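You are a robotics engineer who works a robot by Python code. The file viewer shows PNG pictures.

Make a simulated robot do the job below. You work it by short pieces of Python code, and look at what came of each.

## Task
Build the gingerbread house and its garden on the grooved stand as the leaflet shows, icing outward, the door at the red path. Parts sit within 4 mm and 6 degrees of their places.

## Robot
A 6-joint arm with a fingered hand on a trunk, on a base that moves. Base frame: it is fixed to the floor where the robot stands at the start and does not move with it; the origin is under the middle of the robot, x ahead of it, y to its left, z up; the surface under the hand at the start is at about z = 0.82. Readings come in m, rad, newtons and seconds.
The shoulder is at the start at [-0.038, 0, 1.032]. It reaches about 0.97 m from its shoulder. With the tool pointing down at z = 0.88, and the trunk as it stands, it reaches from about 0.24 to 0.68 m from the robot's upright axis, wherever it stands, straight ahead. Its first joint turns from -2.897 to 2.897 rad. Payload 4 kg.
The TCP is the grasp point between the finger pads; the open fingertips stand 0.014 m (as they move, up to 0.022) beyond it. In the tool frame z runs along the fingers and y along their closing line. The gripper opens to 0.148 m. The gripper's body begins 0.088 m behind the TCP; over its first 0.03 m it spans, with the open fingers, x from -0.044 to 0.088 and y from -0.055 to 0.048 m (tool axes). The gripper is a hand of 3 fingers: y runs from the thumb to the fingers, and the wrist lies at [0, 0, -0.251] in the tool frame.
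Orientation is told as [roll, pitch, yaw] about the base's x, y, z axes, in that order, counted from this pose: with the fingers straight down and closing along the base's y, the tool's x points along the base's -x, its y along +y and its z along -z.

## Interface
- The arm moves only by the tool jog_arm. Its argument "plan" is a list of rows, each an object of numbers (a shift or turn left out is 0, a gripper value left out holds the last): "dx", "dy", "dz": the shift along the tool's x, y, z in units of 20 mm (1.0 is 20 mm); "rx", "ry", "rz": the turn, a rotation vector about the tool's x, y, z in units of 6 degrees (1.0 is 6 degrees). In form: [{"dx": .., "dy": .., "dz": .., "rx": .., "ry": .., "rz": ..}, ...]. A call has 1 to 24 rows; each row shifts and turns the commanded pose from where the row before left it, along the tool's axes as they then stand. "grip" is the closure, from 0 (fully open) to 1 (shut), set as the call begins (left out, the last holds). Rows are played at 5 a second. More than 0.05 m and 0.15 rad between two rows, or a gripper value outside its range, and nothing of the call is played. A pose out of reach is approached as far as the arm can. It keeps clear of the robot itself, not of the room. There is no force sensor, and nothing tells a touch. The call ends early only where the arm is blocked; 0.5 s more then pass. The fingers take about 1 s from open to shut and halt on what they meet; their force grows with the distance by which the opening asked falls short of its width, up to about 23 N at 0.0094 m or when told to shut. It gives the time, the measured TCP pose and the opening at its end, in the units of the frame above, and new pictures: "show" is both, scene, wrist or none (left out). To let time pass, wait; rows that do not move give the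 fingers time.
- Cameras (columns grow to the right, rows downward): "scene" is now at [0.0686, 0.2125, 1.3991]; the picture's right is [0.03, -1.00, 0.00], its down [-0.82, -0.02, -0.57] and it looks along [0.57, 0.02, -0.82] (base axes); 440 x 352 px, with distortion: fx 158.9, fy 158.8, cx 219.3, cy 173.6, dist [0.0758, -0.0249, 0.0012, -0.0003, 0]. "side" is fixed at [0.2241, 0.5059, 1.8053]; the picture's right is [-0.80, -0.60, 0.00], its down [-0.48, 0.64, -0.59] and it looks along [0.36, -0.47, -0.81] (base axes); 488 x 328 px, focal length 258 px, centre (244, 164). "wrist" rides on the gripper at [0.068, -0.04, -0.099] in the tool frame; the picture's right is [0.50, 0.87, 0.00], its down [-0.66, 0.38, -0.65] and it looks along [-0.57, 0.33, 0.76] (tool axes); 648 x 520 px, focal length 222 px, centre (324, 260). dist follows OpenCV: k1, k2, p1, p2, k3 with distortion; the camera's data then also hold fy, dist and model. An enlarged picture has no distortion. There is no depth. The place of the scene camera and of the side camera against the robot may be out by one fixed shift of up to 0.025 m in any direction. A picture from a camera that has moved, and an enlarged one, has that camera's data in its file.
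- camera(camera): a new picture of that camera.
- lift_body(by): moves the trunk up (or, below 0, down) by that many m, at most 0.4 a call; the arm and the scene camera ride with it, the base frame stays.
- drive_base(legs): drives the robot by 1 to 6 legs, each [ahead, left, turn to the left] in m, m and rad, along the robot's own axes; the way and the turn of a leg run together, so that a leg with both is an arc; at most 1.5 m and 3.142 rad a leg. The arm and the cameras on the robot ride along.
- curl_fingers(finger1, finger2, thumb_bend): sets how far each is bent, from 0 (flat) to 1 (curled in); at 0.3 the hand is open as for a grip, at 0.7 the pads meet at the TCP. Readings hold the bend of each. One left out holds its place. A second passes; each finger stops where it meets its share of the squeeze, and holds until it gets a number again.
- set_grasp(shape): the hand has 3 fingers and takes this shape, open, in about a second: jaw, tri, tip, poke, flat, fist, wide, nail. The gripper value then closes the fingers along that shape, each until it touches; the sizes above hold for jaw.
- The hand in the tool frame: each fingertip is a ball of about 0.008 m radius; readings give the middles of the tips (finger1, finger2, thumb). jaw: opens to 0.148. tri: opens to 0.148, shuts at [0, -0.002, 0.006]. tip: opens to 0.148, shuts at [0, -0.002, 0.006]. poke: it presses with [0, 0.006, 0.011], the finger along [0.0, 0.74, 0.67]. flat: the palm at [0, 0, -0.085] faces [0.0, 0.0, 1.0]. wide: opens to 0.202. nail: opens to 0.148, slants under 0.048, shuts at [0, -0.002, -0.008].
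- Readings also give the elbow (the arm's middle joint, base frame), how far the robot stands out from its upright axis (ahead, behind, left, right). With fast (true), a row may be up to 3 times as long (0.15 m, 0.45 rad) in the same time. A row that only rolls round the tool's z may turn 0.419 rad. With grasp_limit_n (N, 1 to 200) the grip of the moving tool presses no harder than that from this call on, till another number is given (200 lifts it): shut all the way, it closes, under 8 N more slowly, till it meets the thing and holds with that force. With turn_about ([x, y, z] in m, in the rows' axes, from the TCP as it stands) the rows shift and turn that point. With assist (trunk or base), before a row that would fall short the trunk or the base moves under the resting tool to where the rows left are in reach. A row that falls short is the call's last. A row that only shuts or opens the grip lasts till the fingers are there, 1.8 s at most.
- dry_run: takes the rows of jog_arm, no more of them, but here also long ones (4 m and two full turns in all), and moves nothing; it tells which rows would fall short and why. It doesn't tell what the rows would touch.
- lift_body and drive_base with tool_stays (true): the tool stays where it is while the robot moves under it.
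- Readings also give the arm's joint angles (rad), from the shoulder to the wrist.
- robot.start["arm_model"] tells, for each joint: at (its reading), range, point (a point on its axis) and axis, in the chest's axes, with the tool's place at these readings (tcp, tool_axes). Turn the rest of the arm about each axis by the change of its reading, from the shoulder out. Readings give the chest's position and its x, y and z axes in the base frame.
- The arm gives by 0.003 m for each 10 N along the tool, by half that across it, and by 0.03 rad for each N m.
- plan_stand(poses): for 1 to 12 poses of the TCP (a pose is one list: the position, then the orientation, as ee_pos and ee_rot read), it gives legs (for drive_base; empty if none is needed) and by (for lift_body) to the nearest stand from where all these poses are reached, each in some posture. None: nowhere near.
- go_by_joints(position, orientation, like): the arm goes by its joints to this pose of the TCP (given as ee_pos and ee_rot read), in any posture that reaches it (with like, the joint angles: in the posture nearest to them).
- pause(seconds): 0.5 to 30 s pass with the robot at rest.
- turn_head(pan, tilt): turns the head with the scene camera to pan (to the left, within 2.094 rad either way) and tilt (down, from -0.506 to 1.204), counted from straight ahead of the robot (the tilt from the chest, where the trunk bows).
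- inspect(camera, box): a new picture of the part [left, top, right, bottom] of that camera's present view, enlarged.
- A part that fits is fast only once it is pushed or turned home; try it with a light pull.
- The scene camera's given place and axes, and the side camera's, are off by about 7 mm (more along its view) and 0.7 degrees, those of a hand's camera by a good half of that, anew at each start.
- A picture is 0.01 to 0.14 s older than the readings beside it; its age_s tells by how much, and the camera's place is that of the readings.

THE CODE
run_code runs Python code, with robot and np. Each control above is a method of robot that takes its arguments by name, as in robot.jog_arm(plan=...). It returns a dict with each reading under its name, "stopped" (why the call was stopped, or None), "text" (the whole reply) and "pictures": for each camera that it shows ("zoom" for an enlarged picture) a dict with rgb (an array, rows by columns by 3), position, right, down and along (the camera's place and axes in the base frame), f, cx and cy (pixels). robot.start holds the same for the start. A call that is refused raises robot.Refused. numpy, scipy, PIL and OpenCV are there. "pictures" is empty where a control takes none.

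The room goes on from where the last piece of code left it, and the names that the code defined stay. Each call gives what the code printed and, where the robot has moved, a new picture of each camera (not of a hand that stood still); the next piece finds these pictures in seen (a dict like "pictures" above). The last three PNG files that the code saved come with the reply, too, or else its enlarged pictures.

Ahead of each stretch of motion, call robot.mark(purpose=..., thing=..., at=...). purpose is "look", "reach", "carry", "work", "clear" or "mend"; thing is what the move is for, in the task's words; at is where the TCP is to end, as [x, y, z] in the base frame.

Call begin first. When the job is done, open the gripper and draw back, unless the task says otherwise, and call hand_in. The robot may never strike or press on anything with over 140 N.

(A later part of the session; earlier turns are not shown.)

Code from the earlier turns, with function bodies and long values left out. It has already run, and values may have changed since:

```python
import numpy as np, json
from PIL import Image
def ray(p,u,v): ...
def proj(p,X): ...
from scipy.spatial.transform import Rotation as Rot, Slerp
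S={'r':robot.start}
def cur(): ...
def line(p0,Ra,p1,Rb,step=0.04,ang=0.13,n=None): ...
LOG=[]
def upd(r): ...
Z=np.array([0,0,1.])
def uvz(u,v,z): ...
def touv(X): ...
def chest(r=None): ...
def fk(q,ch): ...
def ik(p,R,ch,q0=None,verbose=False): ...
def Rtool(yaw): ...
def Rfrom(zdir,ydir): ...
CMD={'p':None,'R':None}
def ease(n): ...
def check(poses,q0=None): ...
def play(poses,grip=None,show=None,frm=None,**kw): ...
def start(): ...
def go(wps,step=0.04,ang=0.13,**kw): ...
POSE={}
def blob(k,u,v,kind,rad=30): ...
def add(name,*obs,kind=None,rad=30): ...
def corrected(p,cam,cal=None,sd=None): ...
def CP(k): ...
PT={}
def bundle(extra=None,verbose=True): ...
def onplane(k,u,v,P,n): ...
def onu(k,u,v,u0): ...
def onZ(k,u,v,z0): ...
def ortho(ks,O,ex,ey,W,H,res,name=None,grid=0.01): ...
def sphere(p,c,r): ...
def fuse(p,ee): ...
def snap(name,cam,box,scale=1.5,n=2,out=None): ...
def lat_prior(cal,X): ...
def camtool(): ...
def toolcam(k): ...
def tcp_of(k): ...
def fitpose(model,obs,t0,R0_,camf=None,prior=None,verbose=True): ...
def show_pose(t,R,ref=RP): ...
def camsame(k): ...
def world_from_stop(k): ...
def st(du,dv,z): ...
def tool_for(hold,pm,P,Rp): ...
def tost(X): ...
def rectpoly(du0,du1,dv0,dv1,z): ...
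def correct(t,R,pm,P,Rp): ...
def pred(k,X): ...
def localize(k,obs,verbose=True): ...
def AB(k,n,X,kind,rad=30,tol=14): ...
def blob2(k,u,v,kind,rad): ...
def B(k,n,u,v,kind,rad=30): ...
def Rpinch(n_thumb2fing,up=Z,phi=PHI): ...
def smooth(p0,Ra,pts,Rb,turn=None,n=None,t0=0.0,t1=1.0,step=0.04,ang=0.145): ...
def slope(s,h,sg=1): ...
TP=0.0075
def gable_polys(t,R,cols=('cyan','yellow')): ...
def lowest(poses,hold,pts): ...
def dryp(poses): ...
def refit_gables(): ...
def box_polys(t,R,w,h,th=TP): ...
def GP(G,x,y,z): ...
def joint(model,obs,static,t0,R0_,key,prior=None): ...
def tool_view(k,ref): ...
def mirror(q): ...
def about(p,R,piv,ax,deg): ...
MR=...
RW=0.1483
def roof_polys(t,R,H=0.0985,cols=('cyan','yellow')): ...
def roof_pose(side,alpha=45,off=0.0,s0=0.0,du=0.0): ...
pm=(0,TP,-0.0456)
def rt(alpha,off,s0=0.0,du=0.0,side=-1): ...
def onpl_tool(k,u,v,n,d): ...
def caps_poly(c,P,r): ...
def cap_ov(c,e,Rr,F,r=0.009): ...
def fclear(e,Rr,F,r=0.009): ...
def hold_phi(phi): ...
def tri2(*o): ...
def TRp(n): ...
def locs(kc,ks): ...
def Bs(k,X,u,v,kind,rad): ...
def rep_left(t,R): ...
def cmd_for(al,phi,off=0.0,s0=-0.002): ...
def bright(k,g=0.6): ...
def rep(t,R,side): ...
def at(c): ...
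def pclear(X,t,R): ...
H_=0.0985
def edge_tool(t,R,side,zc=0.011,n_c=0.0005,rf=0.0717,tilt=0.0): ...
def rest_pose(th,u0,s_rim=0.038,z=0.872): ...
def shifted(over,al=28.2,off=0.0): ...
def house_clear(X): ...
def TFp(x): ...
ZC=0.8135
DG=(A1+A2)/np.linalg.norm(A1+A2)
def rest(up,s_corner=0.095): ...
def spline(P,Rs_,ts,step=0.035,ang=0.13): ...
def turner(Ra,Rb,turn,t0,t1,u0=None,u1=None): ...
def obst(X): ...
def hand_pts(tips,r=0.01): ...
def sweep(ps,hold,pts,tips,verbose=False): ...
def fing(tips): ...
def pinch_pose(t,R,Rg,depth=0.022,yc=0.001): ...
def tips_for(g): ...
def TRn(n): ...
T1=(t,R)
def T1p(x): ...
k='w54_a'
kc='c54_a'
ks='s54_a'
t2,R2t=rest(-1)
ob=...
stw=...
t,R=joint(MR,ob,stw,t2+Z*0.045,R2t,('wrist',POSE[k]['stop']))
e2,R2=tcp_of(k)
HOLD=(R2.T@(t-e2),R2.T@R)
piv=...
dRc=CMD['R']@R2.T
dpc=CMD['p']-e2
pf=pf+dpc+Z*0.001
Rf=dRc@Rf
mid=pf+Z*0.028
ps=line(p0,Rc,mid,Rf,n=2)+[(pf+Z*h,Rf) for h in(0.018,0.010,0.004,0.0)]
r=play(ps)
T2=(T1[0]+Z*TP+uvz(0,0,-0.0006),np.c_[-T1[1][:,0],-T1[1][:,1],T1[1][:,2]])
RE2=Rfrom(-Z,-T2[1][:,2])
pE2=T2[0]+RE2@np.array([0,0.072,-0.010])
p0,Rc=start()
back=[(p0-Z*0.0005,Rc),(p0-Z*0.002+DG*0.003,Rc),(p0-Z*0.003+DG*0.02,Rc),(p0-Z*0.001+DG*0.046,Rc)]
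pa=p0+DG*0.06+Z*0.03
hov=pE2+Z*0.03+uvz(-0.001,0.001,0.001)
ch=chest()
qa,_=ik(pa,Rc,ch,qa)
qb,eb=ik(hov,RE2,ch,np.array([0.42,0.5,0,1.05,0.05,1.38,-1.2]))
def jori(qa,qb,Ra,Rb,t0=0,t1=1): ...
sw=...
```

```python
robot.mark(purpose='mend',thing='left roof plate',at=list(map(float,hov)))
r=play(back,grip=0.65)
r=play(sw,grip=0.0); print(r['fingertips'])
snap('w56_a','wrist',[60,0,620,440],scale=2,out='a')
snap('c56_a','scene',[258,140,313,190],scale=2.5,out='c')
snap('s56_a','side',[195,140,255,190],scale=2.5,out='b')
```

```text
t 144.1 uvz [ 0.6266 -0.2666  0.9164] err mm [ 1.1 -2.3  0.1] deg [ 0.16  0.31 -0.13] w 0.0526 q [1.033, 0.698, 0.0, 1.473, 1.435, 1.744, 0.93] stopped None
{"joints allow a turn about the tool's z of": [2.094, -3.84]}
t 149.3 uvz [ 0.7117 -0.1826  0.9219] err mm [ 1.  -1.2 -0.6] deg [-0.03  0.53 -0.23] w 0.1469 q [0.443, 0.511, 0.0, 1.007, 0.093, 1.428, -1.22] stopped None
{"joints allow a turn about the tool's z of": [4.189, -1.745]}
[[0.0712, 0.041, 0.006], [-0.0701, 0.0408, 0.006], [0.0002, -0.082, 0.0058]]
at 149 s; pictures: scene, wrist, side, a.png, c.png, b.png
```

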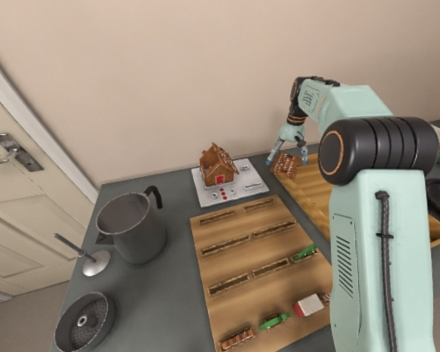

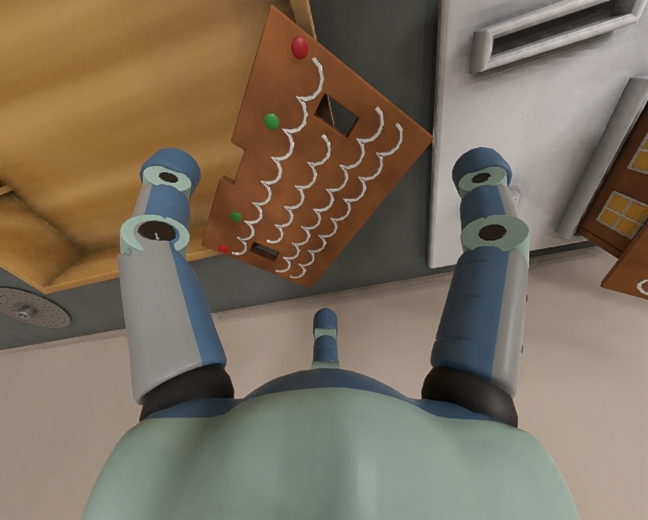

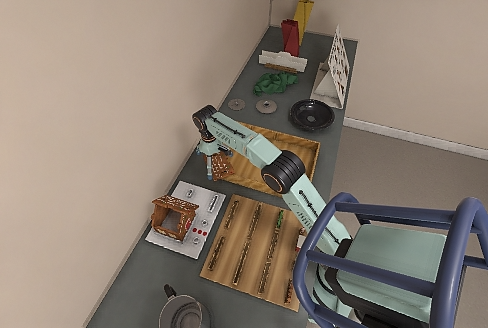

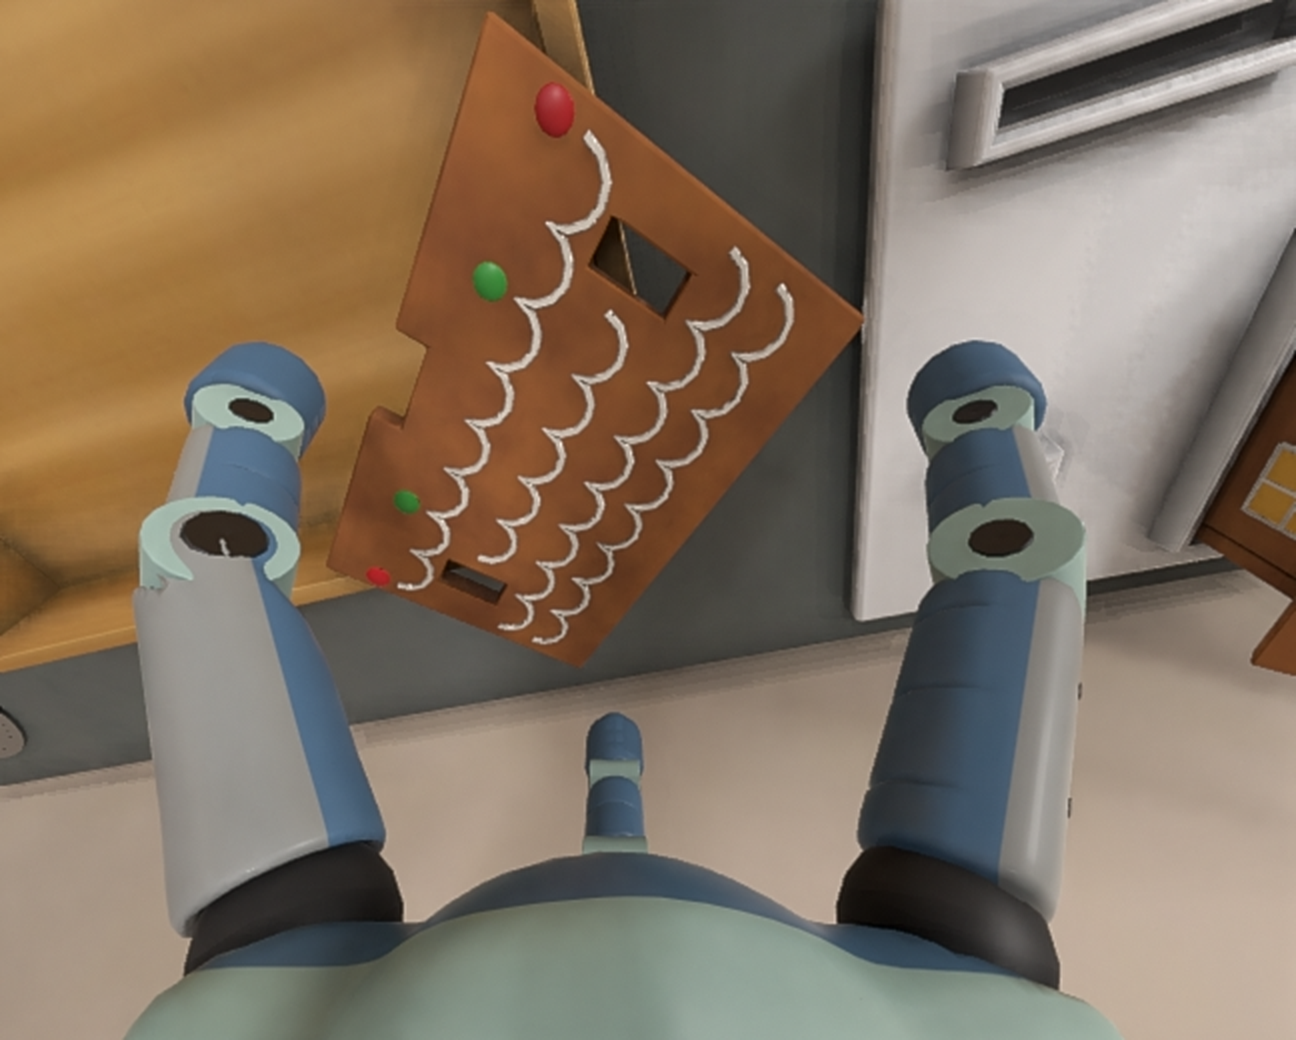

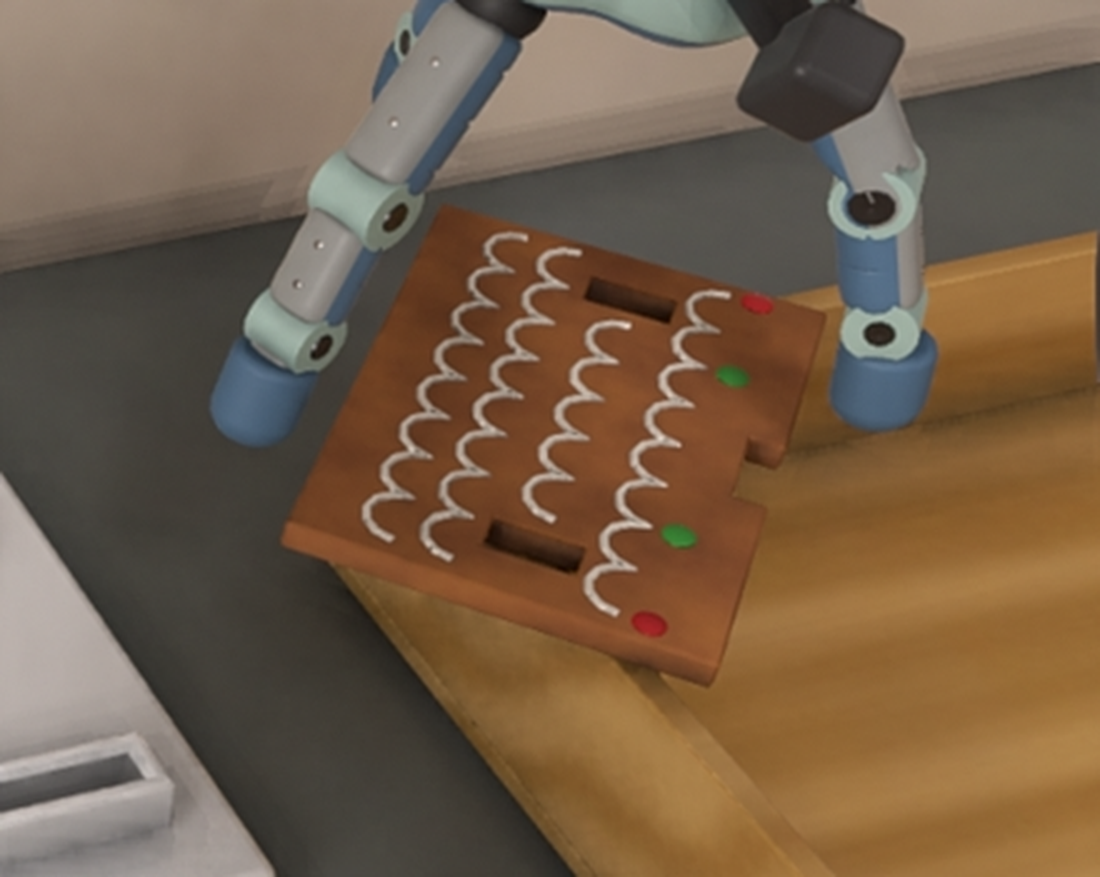

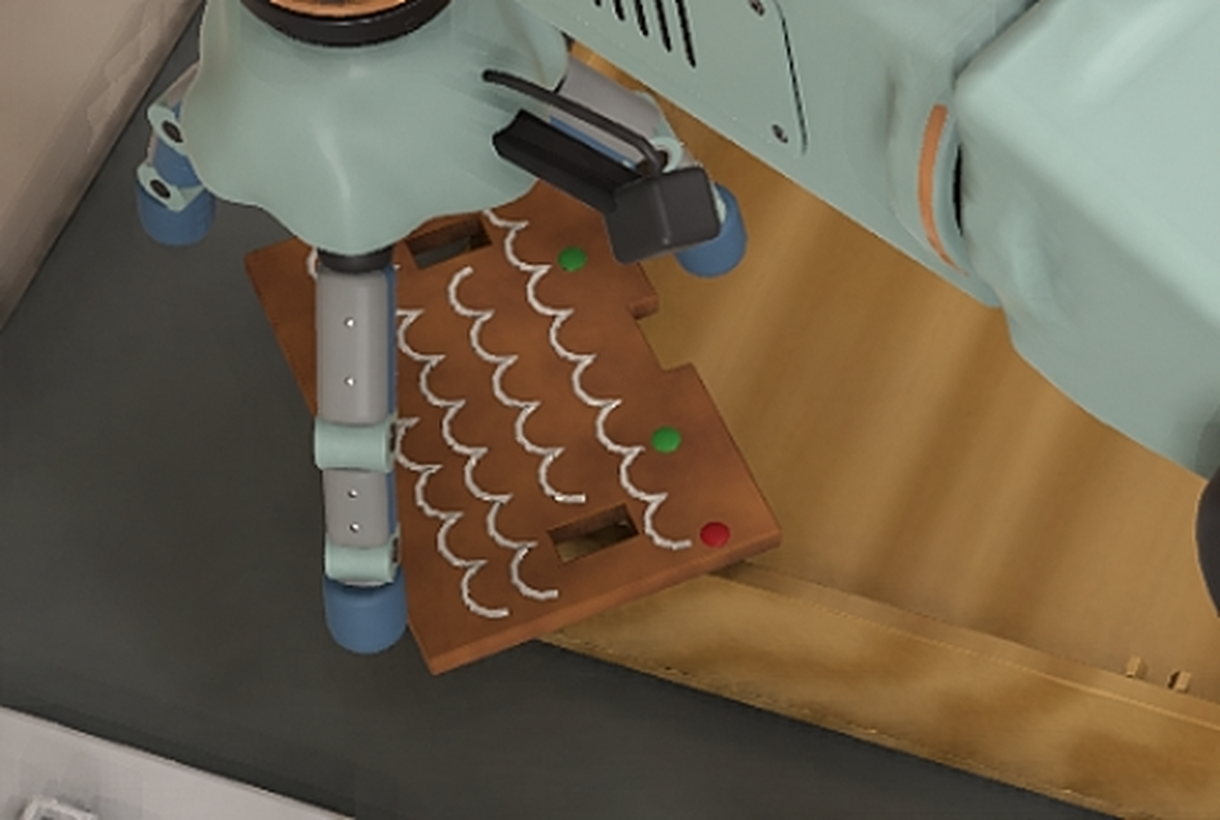

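```python
k='w56_a'; kc='c56_a'; ks='s56_a'
ob=[B(k,'redR',554,109,'red',40),B(k,'gR',490,281,'green',30),B(k,'gL',406,502,'green',20),B(k,'redL',377,576,'red',20),(k,(RW/2,0,0),489,11),(k,(RW/2,0,-H_),864,320),(k,(-RW/2,0,-H_),582,669),(k,(-RW/2,0,0),326,565),(k,(0.0128,0,0),396,328),(k,(0.0128,0,-0.008),428,347),(k,'hRot',612,214),(k,'hRob',696,273),(k,'hRib',665,321),(k,'hRit',587,262),(k,'hLot',440,579),(k,'hLib',508,584),
 B(kc,'redL',757,304,'red',25),B(kc,'gL',732,376,'green',25),B(kc,'gR',678,536,'green',25),B(kc,'redR',649,624,'red',25),(kc,(-RW/2,0,-H_),441,205),(kc,(RW/2,TP,-H_),281,543),(kc,(RW/2,TP,0),711,688),
 B(ks,'gL',572,259,'green',20),B(ks,'gR',666,440,'green',20),B(ks,'redR',714,534,'red',20),(ks,(-RW/2,0,-H_),244,257),(ks,(RW/2,TP,-H_),436,676)]
t,R=joint(MR,ob,[],*T2,('wrist',POSE[k]['stop'])); T2=(t,R); show_pose(t,R,R2t)
e2,R2=tcp_of(k); print(R2.T@(t-e2)); print(R2.T@R)
Rw=Rfrom(R[:,1],-R[:,2]); pw=t+Rw@np.array([0,0.0715,-0.0105])
goal=CMD['p']+(pw-e2); Rgo=Rw@R2.T@CMD['R']; print(touv(goal-CMD['p']))
robot.mark(purpose='mend',thing='left roof plate',at=list(map(float,goal)))
p0,Rc=start(); r=play([(goal+Z*0.018,Rgo),(goal+Z*0.007,Rgo),(goal,Rgo)])
snap('w57_a','wrist',[60,0,620,440],scale=2,out='a')
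snap('c57_a','scene',[258,140,313,190],scale=2.5,out='c')
```

```text
res [1.8 1.6 1.  1.1 1.2 1.  2.1 1.1 0.  0.7 1.1 1.6 0.7 1.9 1.7 0.3 0.7 0.6 0.5 1.1 1.5 1.1 1.1 0.6 0.2 0.1 1.6 0.3] stop [ 0.4  0.5  1.5 -0.1 -0.2  1.3]
uvz [ 0.6583 -0.2315  0.8821] rot about u,v,z [ 0.51  0.22 -0.8 ]
[ 0.0014 -0.0721  0.0414]
[[ 0.9999  0.0045  0.0146]
 [ 0.0145  0.0109 -0.9998]
 [-0.0047  0.9999  0.0108]]
[-0.001  -0.0003 -0.0301]
t 150.3 uvz [ 0.7109 -0.1828  0.8922] err mm [ 1.1 -1.1 -0.2] deg [ 0.2   0.41 -0.3 ] w 0.1469 q [0.443, 0.517, 0.0, 1.084, 0.108, 1.346, -1.218] stopped None
{"joints allow a turn about the tool's z of": [4.189, -1.745]}
at 150 s; pictures: scene, wrist, side, a.png, c.png
```

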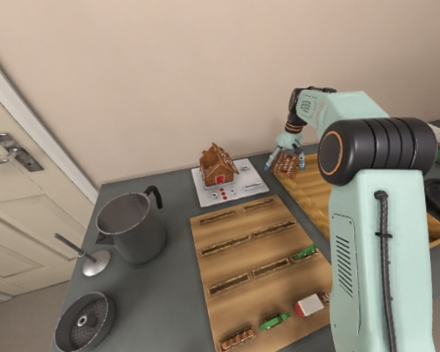

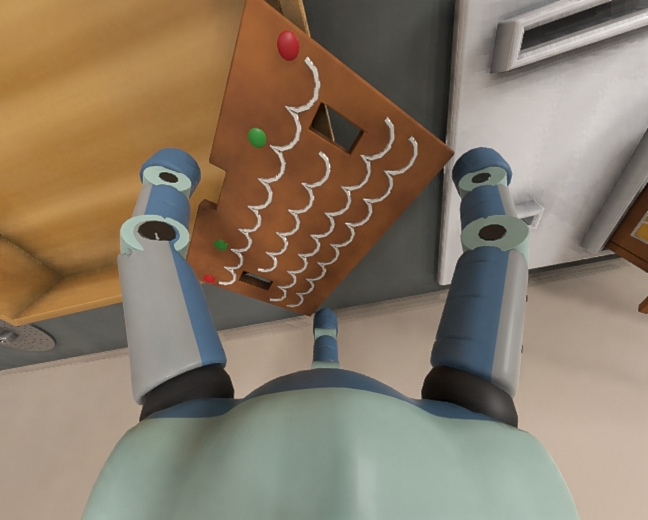

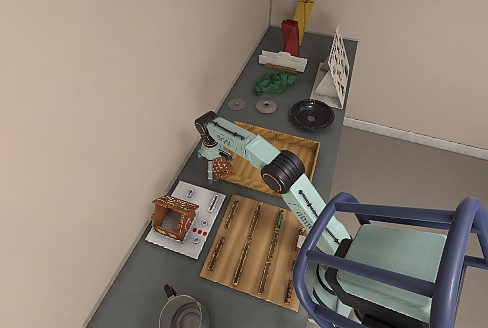

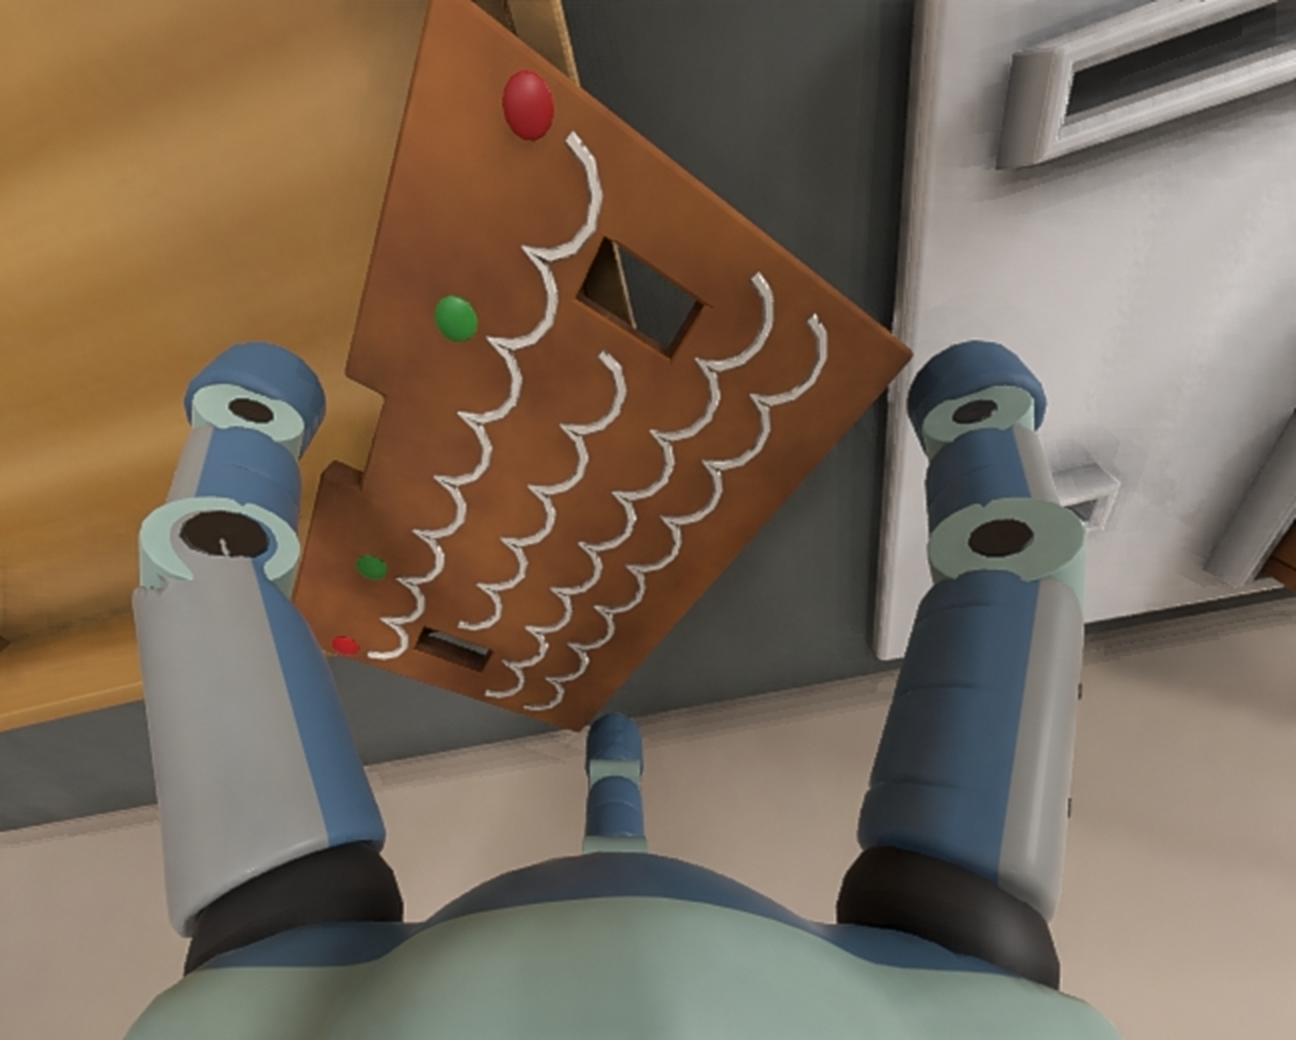

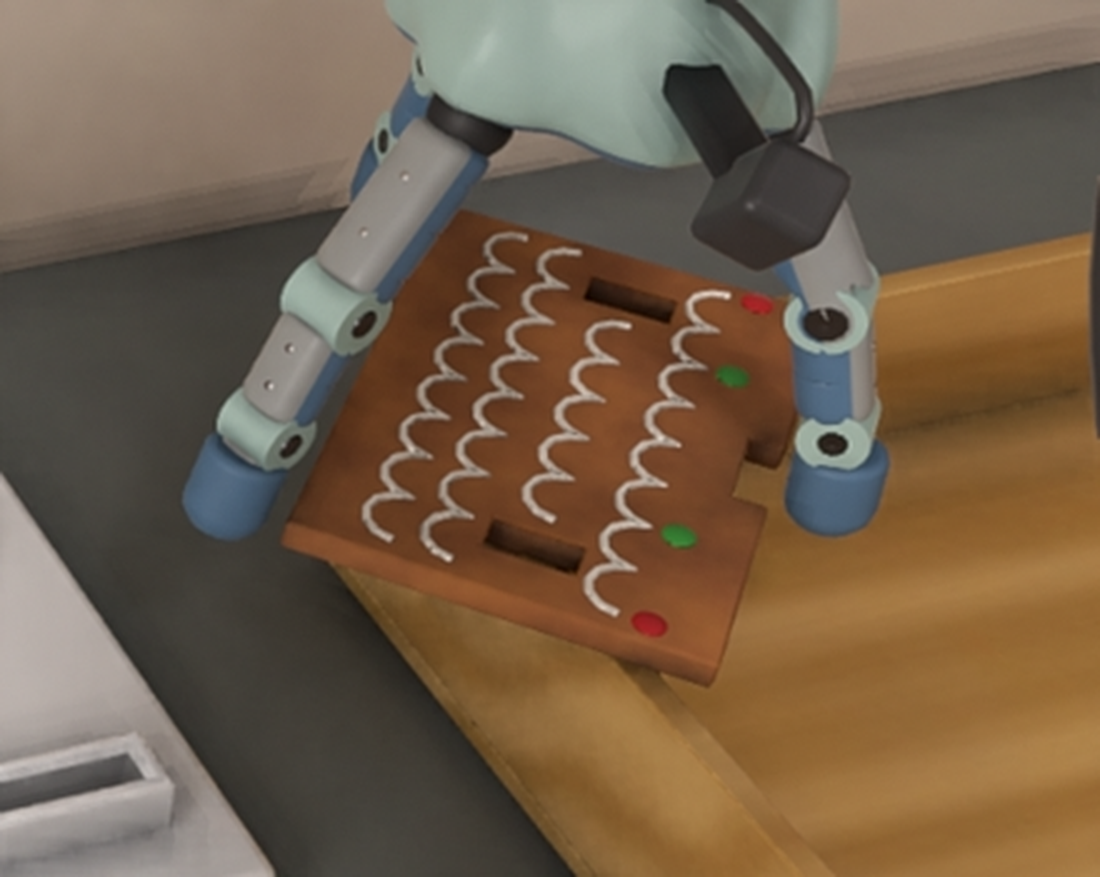

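```python
k='w57_a'
ob=[B(k,'redR',528,105,'red',50),B(k,'gR',456,318,'green',35),B(k,'gL',371,567,'green',22),B(k,'redL',345,645,'red',20),(k,(RW/2,0,-H_),914,353),(k,(-RW/2,0,-H_),578,732),(k,(0.0128,0,0),345,374),(k,(0.0128,0,-0.008),386,398),(k,'hRot',606,235),(k,'hRob',708,305),(k,'hRib',671,360),(k,'hRit',575,294),(k,'hLot',414,647),(k,'hLib',492,652)]
t,R=fitpose(MR,ob,*T2); e2,R2=tcp_of(k); h=(R2.T@(t-e2),R2.T@R); print(h[0],h[0]+h[1]@np.array([0,0,-H_]))
if abs(h[0][0])<0.0025 and 0.008<h[0][2]<0.0135:
    robot.mark(purpose='mend',thing='left roof plate',at=list(map(float,CMD['p'])))
    r=upd(robot.curl_fingers(finger1=0.43,finger2=0.43,thumb_bend=0.47)); print(r['fingertips'],r['gripper_width'],r['t'])
    snap('w58_a','wrist',[60,0,620,440],scale=2,out='a')
    snap('c58_a','scene',[258,140,313,190],scale=2.5,out='c')
```

```text
res [1.6, 1.4, 0.4, 0.7, 0.9, 1.1, 0.5, 2.2, 1.8, 1.7, 0.6, 1.6, 1.2, 1.0]
sd [0.2  0.14 0.57 0.48 0.41 0.14]
[-0.0003 -0.0721  0.0097] [-0.0005  0.0264  0.0102]
[[0.0645, 0.0372, 0.0071], [-0.0598, 0.0349, 0.0069], [-0.0006, -0.0717, 0.0074]] 0.1125 151.6
at 152 s; pictures: scene, wrist, side, a.png, c.png
```

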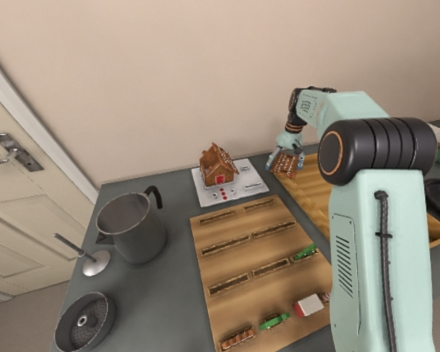

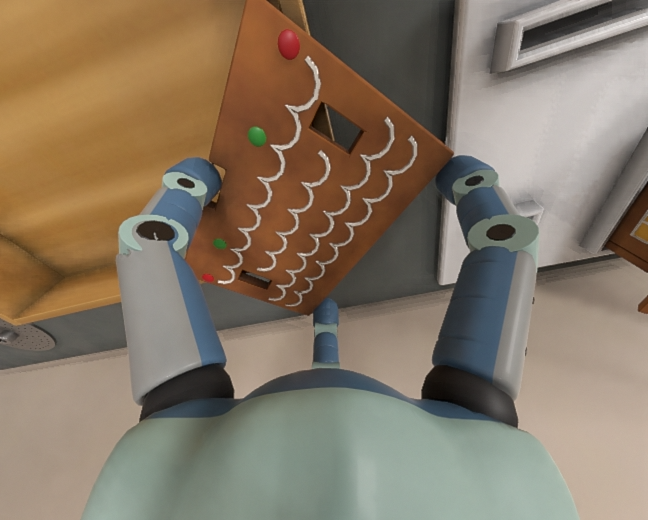

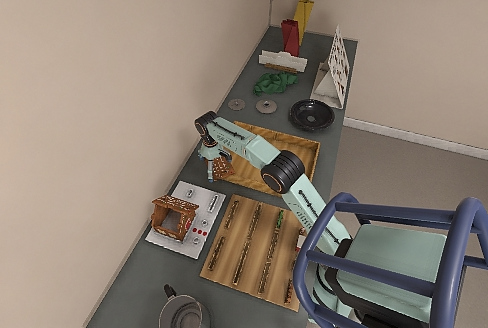

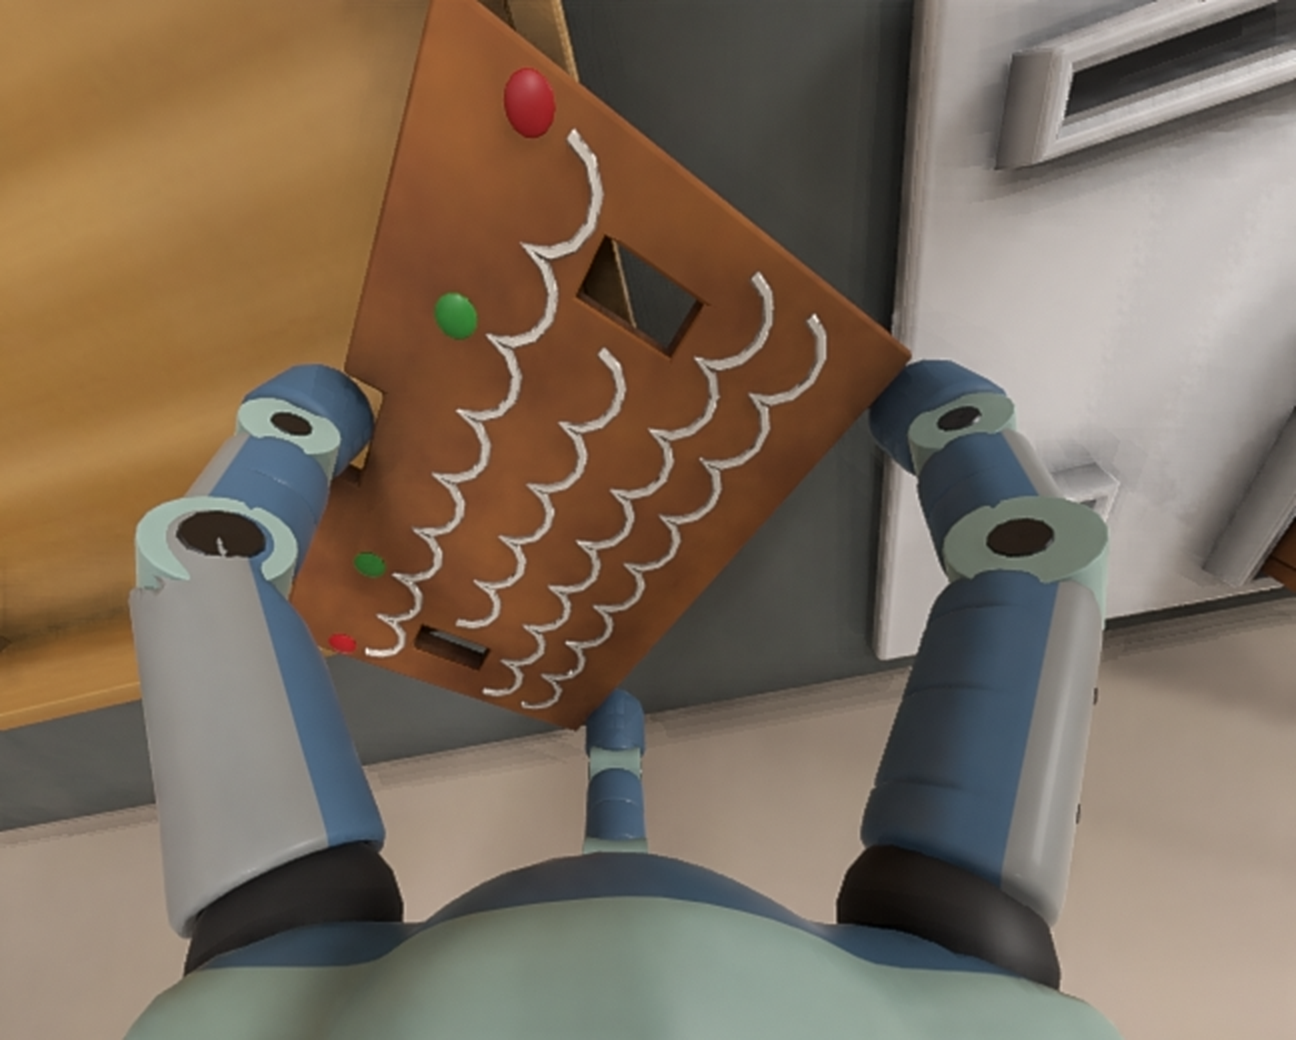

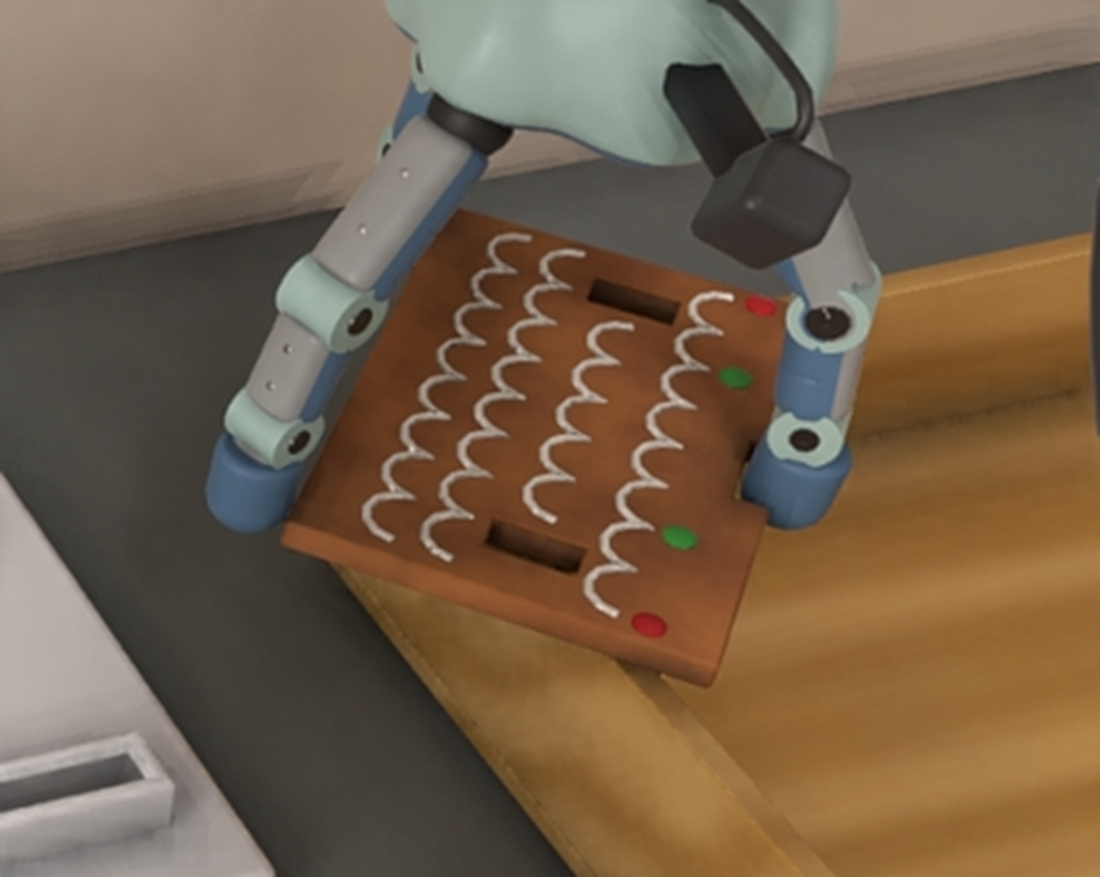

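```python
import inspect
print({k:np.round(v,4).tolist() for k,v in MR.items()}); print(list(PT.keys()))
robot.mark(purpose='reach',thing='left roof plate',at=cur()[0].tolist())
r=upd(robot.curl_fingers(finger1=0.43,finger2=0.43,thumb_bend=0.47))
print(r['text'])
```

```text
{'redL': [-0.068, -0.0007, -0.0168], 'redR': [0.068, -0.0007, -0.0168], 'gL': [-0.034, -0.0007, -0.0168], 'gR': [0.034, -0.0007, -0.0168], 'hLot': [-0.0604, 0.0, -0.0347], 'hLob': [-0.0604, 0.0, -0.0565], 'hLit': [-0.0488, 0.0, -0.0347], 'hLib': [-0.0488, 0.0, -0.0565], 'hRot': [0.0604, 0.0, -0.0347], 'hRob': [0.0604, 0.0, -0.0565], 'hRit': [0.0488, 0.0, -0.0347], 'hRib': [0.0488, 0.0, -0.0565]}
['d_icing_apex', 'd_knob', 'd_redL', 'd_redR', 'd_gLU', 'd_gLL', 'd_gRU', 'd_gRL', 'd_TL', 'd_TR', 'd_BL', 'd_BR', 'rR_redR', 'rR_gR', 'rR_gL', 'caneR_top', 'caneL_top', 'chim_top_BL', 'chim_top_FL', 'chim_top_BR', 'chim_top_FR', 'wallL_top_FL', 'wallL_top_FR', 'win_icing_apex', 'win_yellow', 'treeslot', 'red1', 'red2', 'red3', 'sockR', 'sockL', 'in_FL', 'in_FR', 'in_BL', 'in_BR', 'fslot', 'win_r0', 'win_r1', 'win_r2', 'win_r3', 'win_r4', 'wl_aTL', 'wl_aTR', 'wl_aBR', 'wl_aBL', 'wl_bTL', 'wl_bTR', 'wl_bBR', 'wl_bBL', 'rL_redR', 'rL_gR', 'rim_BL', 'st_BL', 'st_BR']
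t: 152.7
ee_pos: [0.7337, 0.0456, 0.8914]
ee_rot: [0.003, 0.009, -0.502]
gripper_width: 0.104
shape: fingers
bend: [0.38, 0.39, 0.35]
fingertips: [[0.058, 0.035, 0.0068], [-0.0555, 0.0343, 0.0065], [-0.0005, -0.0689, 0.0083]]
joint angles: [0.443, 0.517, 0.0, 1.082, 0.105, 1.347, -1.216]
elbow: [0.3931, 0.0888, 1.1871]
trunk travel left (down, up): [-0.083, 0.234]
robot x, y, heading: [0.1465, 0.11, 0.307]
stands out: [0.623, 0.317, 0.355, 0.302]
chest position: [0.0873, 0.0904, 0.9372]
chest axes: [[0.9285, 0.2968, -0.223], [-0.3045, 0.9525, 0.0], [0.2124, 0.0679, 0.9748]]
head pan, tilt: [-0.302, 0.749]
at 153 s; pictures: scene, wrist, side
```

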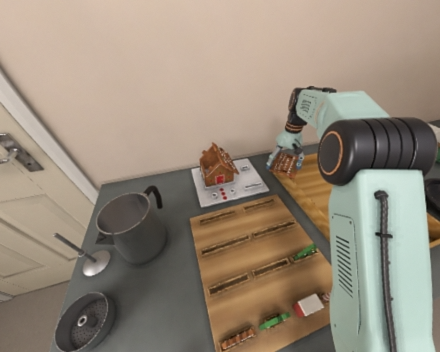

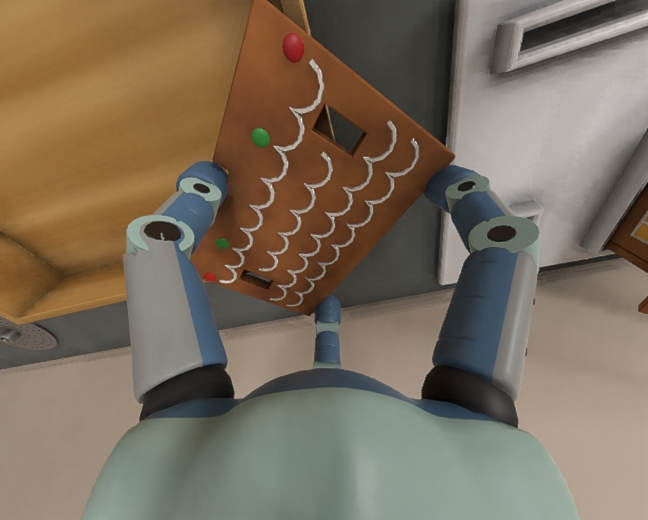

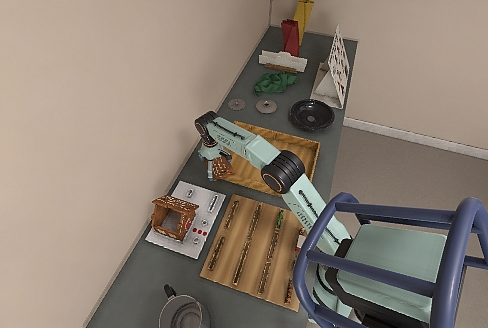

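```python
snap('w59_a','wrist',[60,0,620,440],2,out='a')
k='w59_a'; p=toolcam(k)
t0=np.array([-0.0003,-0.072,0.0097]); Rh=np.c_[[1,0,0],[0,0,1],[0,-1,0]].astype(float)
print({n:((proj(p,t0+Rh@np.array(MR[n]))[0]+.5)*2-.5).round().tolist() for n in MR})
print(CMD['p'],cur()[0])
```

```text
{'redL': [347.0, 645.0], 'redR': [529.0, 107.0], 'gL': [373.0, 568.0], 'gR': [457.0, 321.0], 'hLot': [413.0, 649.0], 'hLob': [480.0, 672.0], 'hLit': [424.0, 625.0], 'hLib': [493.0, 651.0], 'hRot': [606.0, 231.0], 'hRob': [707.0, 302.0], 'hRit': [575.0, 297.0], 'hRib': [672.0, 359.0]}
[0.7312 0.0465 0.8924] [0.7337 0.0456 0.8914]
at 153 s; pictures: a.png
```

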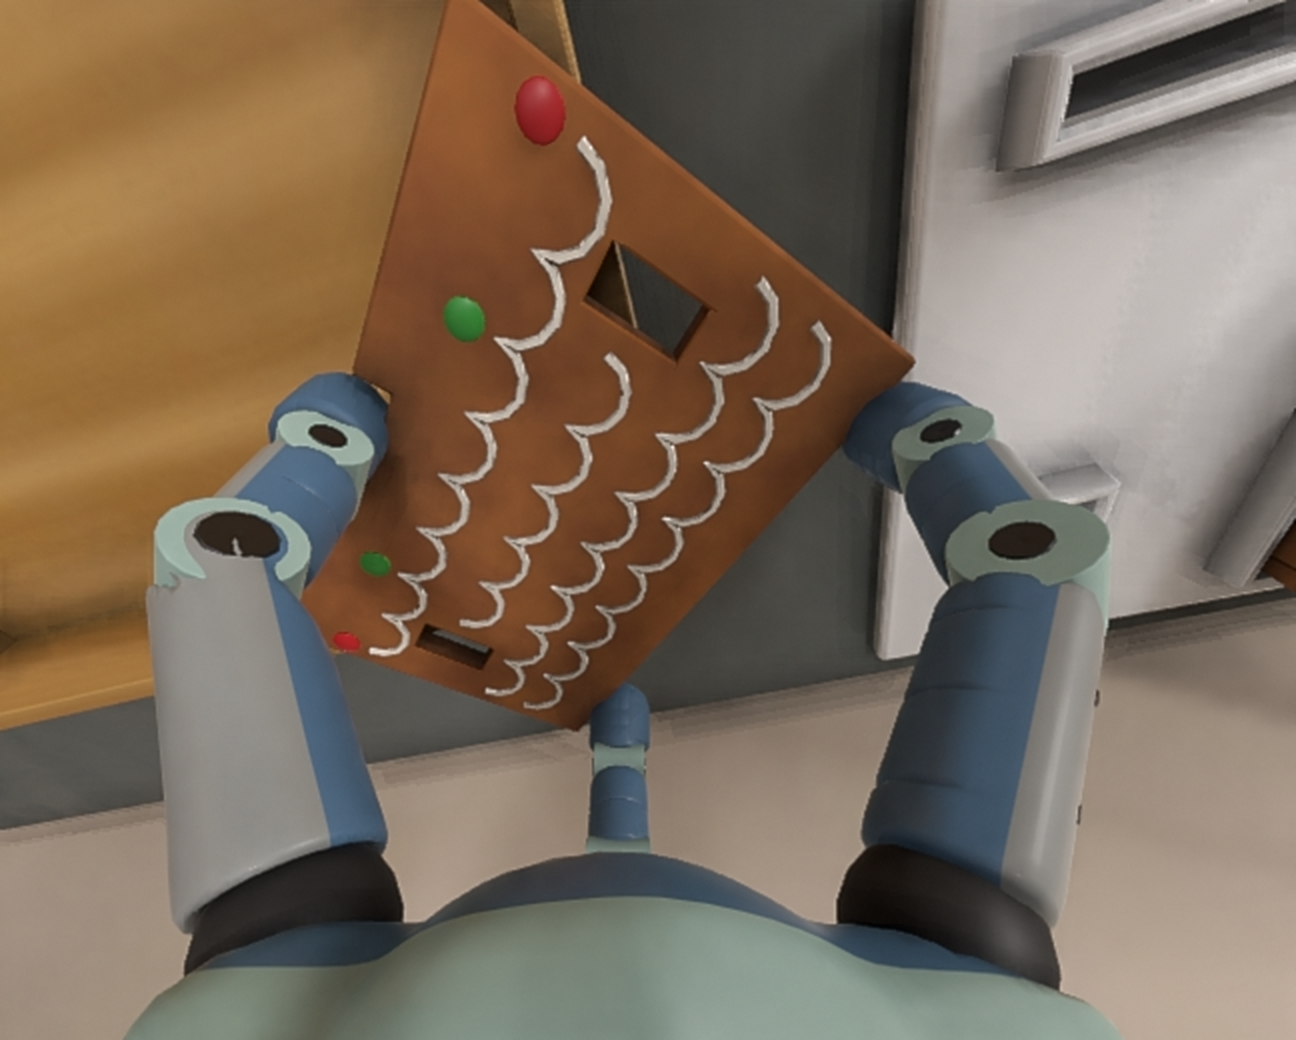

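```python
k='w59_a'
obs=[B(k,'redR',540,110,'red',50),B(k,'gR',464,318,'green',35),B(k,'gL',375,564,'green',25),B(k,'redL',346,641,'red',22),(k,(RW/2,0,-H_),915,362),(k,(-RW/2,0,-H_),578,730),(k,(0.0128,0,0),354,374),(k,'hRot',616,240),(k,'hRob',714,309),(k,'hRib',678,361),(k,'hRit',582,298),(k,'hLot',416,644),(k,'hLib',494,650)]
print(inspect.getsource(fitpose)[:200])
th,Rhh=fitpose(MR,obs,t0,Rh,camf=toolcam)
print(th,np.degrees(Rot.from_matrix(Rhh@Rh.T).as_rotvec()))
HOLD=(th,Rhh)
for off in (0.04,0.025,0.0):
    P,Rp=rt(45,off,0,0,+1); p1,R1=tool_for(HOLD,pm,P,Rp); q,e=ik(p1,R1,chest(),S['r']['joint angles']); print(off,touv(p1),touv(R1.T).round(2).tolist(),q.round(2),e)
    print(' wrist',touv(p1-0.251*R1[:,2]))
print(S['r']['joint angles'])
```

```text
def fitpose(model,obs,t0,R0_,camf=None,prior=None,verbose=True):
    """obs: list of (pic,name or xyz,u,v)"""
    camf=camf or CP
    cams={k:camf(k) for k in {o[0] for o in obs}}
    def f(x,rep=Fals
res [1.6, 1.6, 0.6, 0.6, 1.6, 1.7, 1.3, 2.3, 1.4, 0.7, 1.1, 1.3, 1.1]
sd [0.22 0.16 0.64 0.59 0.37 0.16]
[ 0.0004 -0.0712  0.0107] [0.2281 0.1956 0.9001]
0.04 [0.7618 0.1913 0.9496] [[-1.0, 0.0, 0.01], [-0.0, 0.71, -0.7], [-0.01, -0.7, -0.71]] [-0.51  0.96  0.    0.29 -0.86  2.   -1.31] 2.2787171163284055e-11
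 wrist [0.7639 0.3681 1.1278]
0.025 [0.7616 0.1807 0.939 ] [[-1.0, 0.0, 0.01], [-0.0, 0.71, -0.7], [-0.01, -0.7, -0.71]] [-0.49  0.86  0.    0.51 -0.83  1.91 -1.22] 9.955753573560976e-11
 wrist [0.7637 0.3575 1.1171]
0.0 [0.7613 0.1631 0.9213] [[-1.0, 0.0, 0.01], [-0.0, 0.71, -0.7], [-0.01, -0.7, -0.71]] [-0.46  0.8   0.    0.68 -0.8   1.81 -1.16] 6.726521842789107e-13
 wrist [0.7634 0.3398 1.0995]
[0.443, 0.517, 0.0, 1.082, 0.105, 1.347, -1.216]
at 153 s; pictures: none, as the robot has not moved
```

```python
print(robot.start['stands out'],[ (l['robot x, y, heading'],l['stands out']) for l in LOG[:12:3]])
print(robot.start['pictures'].keys())
for n,f in (('scene','a'),('side','b')):
    im=Image.fromarray(robot.start['pictures'][n]['rgb']); im.resize((im.width*3,im.height*3),Image.LANCZOS).save(f+'.png')
p=seen['scene']
for uv in [(100,186),(55,340),(75,270)]:
    o,d=ray(p,*uv); print(touv(o+d*(ZC-o[2])/d[2]))
print([ (i,l['robot x, y, heading']) for i,l in enumerate(LOG) if i==0 or np.abs(np.array(l['robot x, y, heading'])-np.array(LOG[i-1]['robot x, y, heading'])).max()>0.01])
```

```text
[0.461, 0.312, 0.332, 0.26] [([-0.001, 0.0017, -0.001], [0.319, 0.312, 0.36, 0.614]), ([0.1109, 0.0985, 0.308], [0.319, 0.317, 0.355, 0.614]), ([0.1465, 0.1101, 0.307], [0.45, 0.317, 0.355, 0.26]), ([0.1465, 0.1101, 0.307], [0.448, 0.317, 0.355, 0.26])]
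dict_keys(['scene', 'wrist', 'side'])
[0.8674 0.5697 0.8135]
[0.3988 0.5648 0.8135]
[0.5405 0.5651 0.8135]
[(0, [-0.001, 0.0017, -0.001]), (3, [0.1109, 0.0985, 0.308]), (4, [0.1464, 0.11, 0.307])]
at 153 s; pictures: a.png, b.png
```

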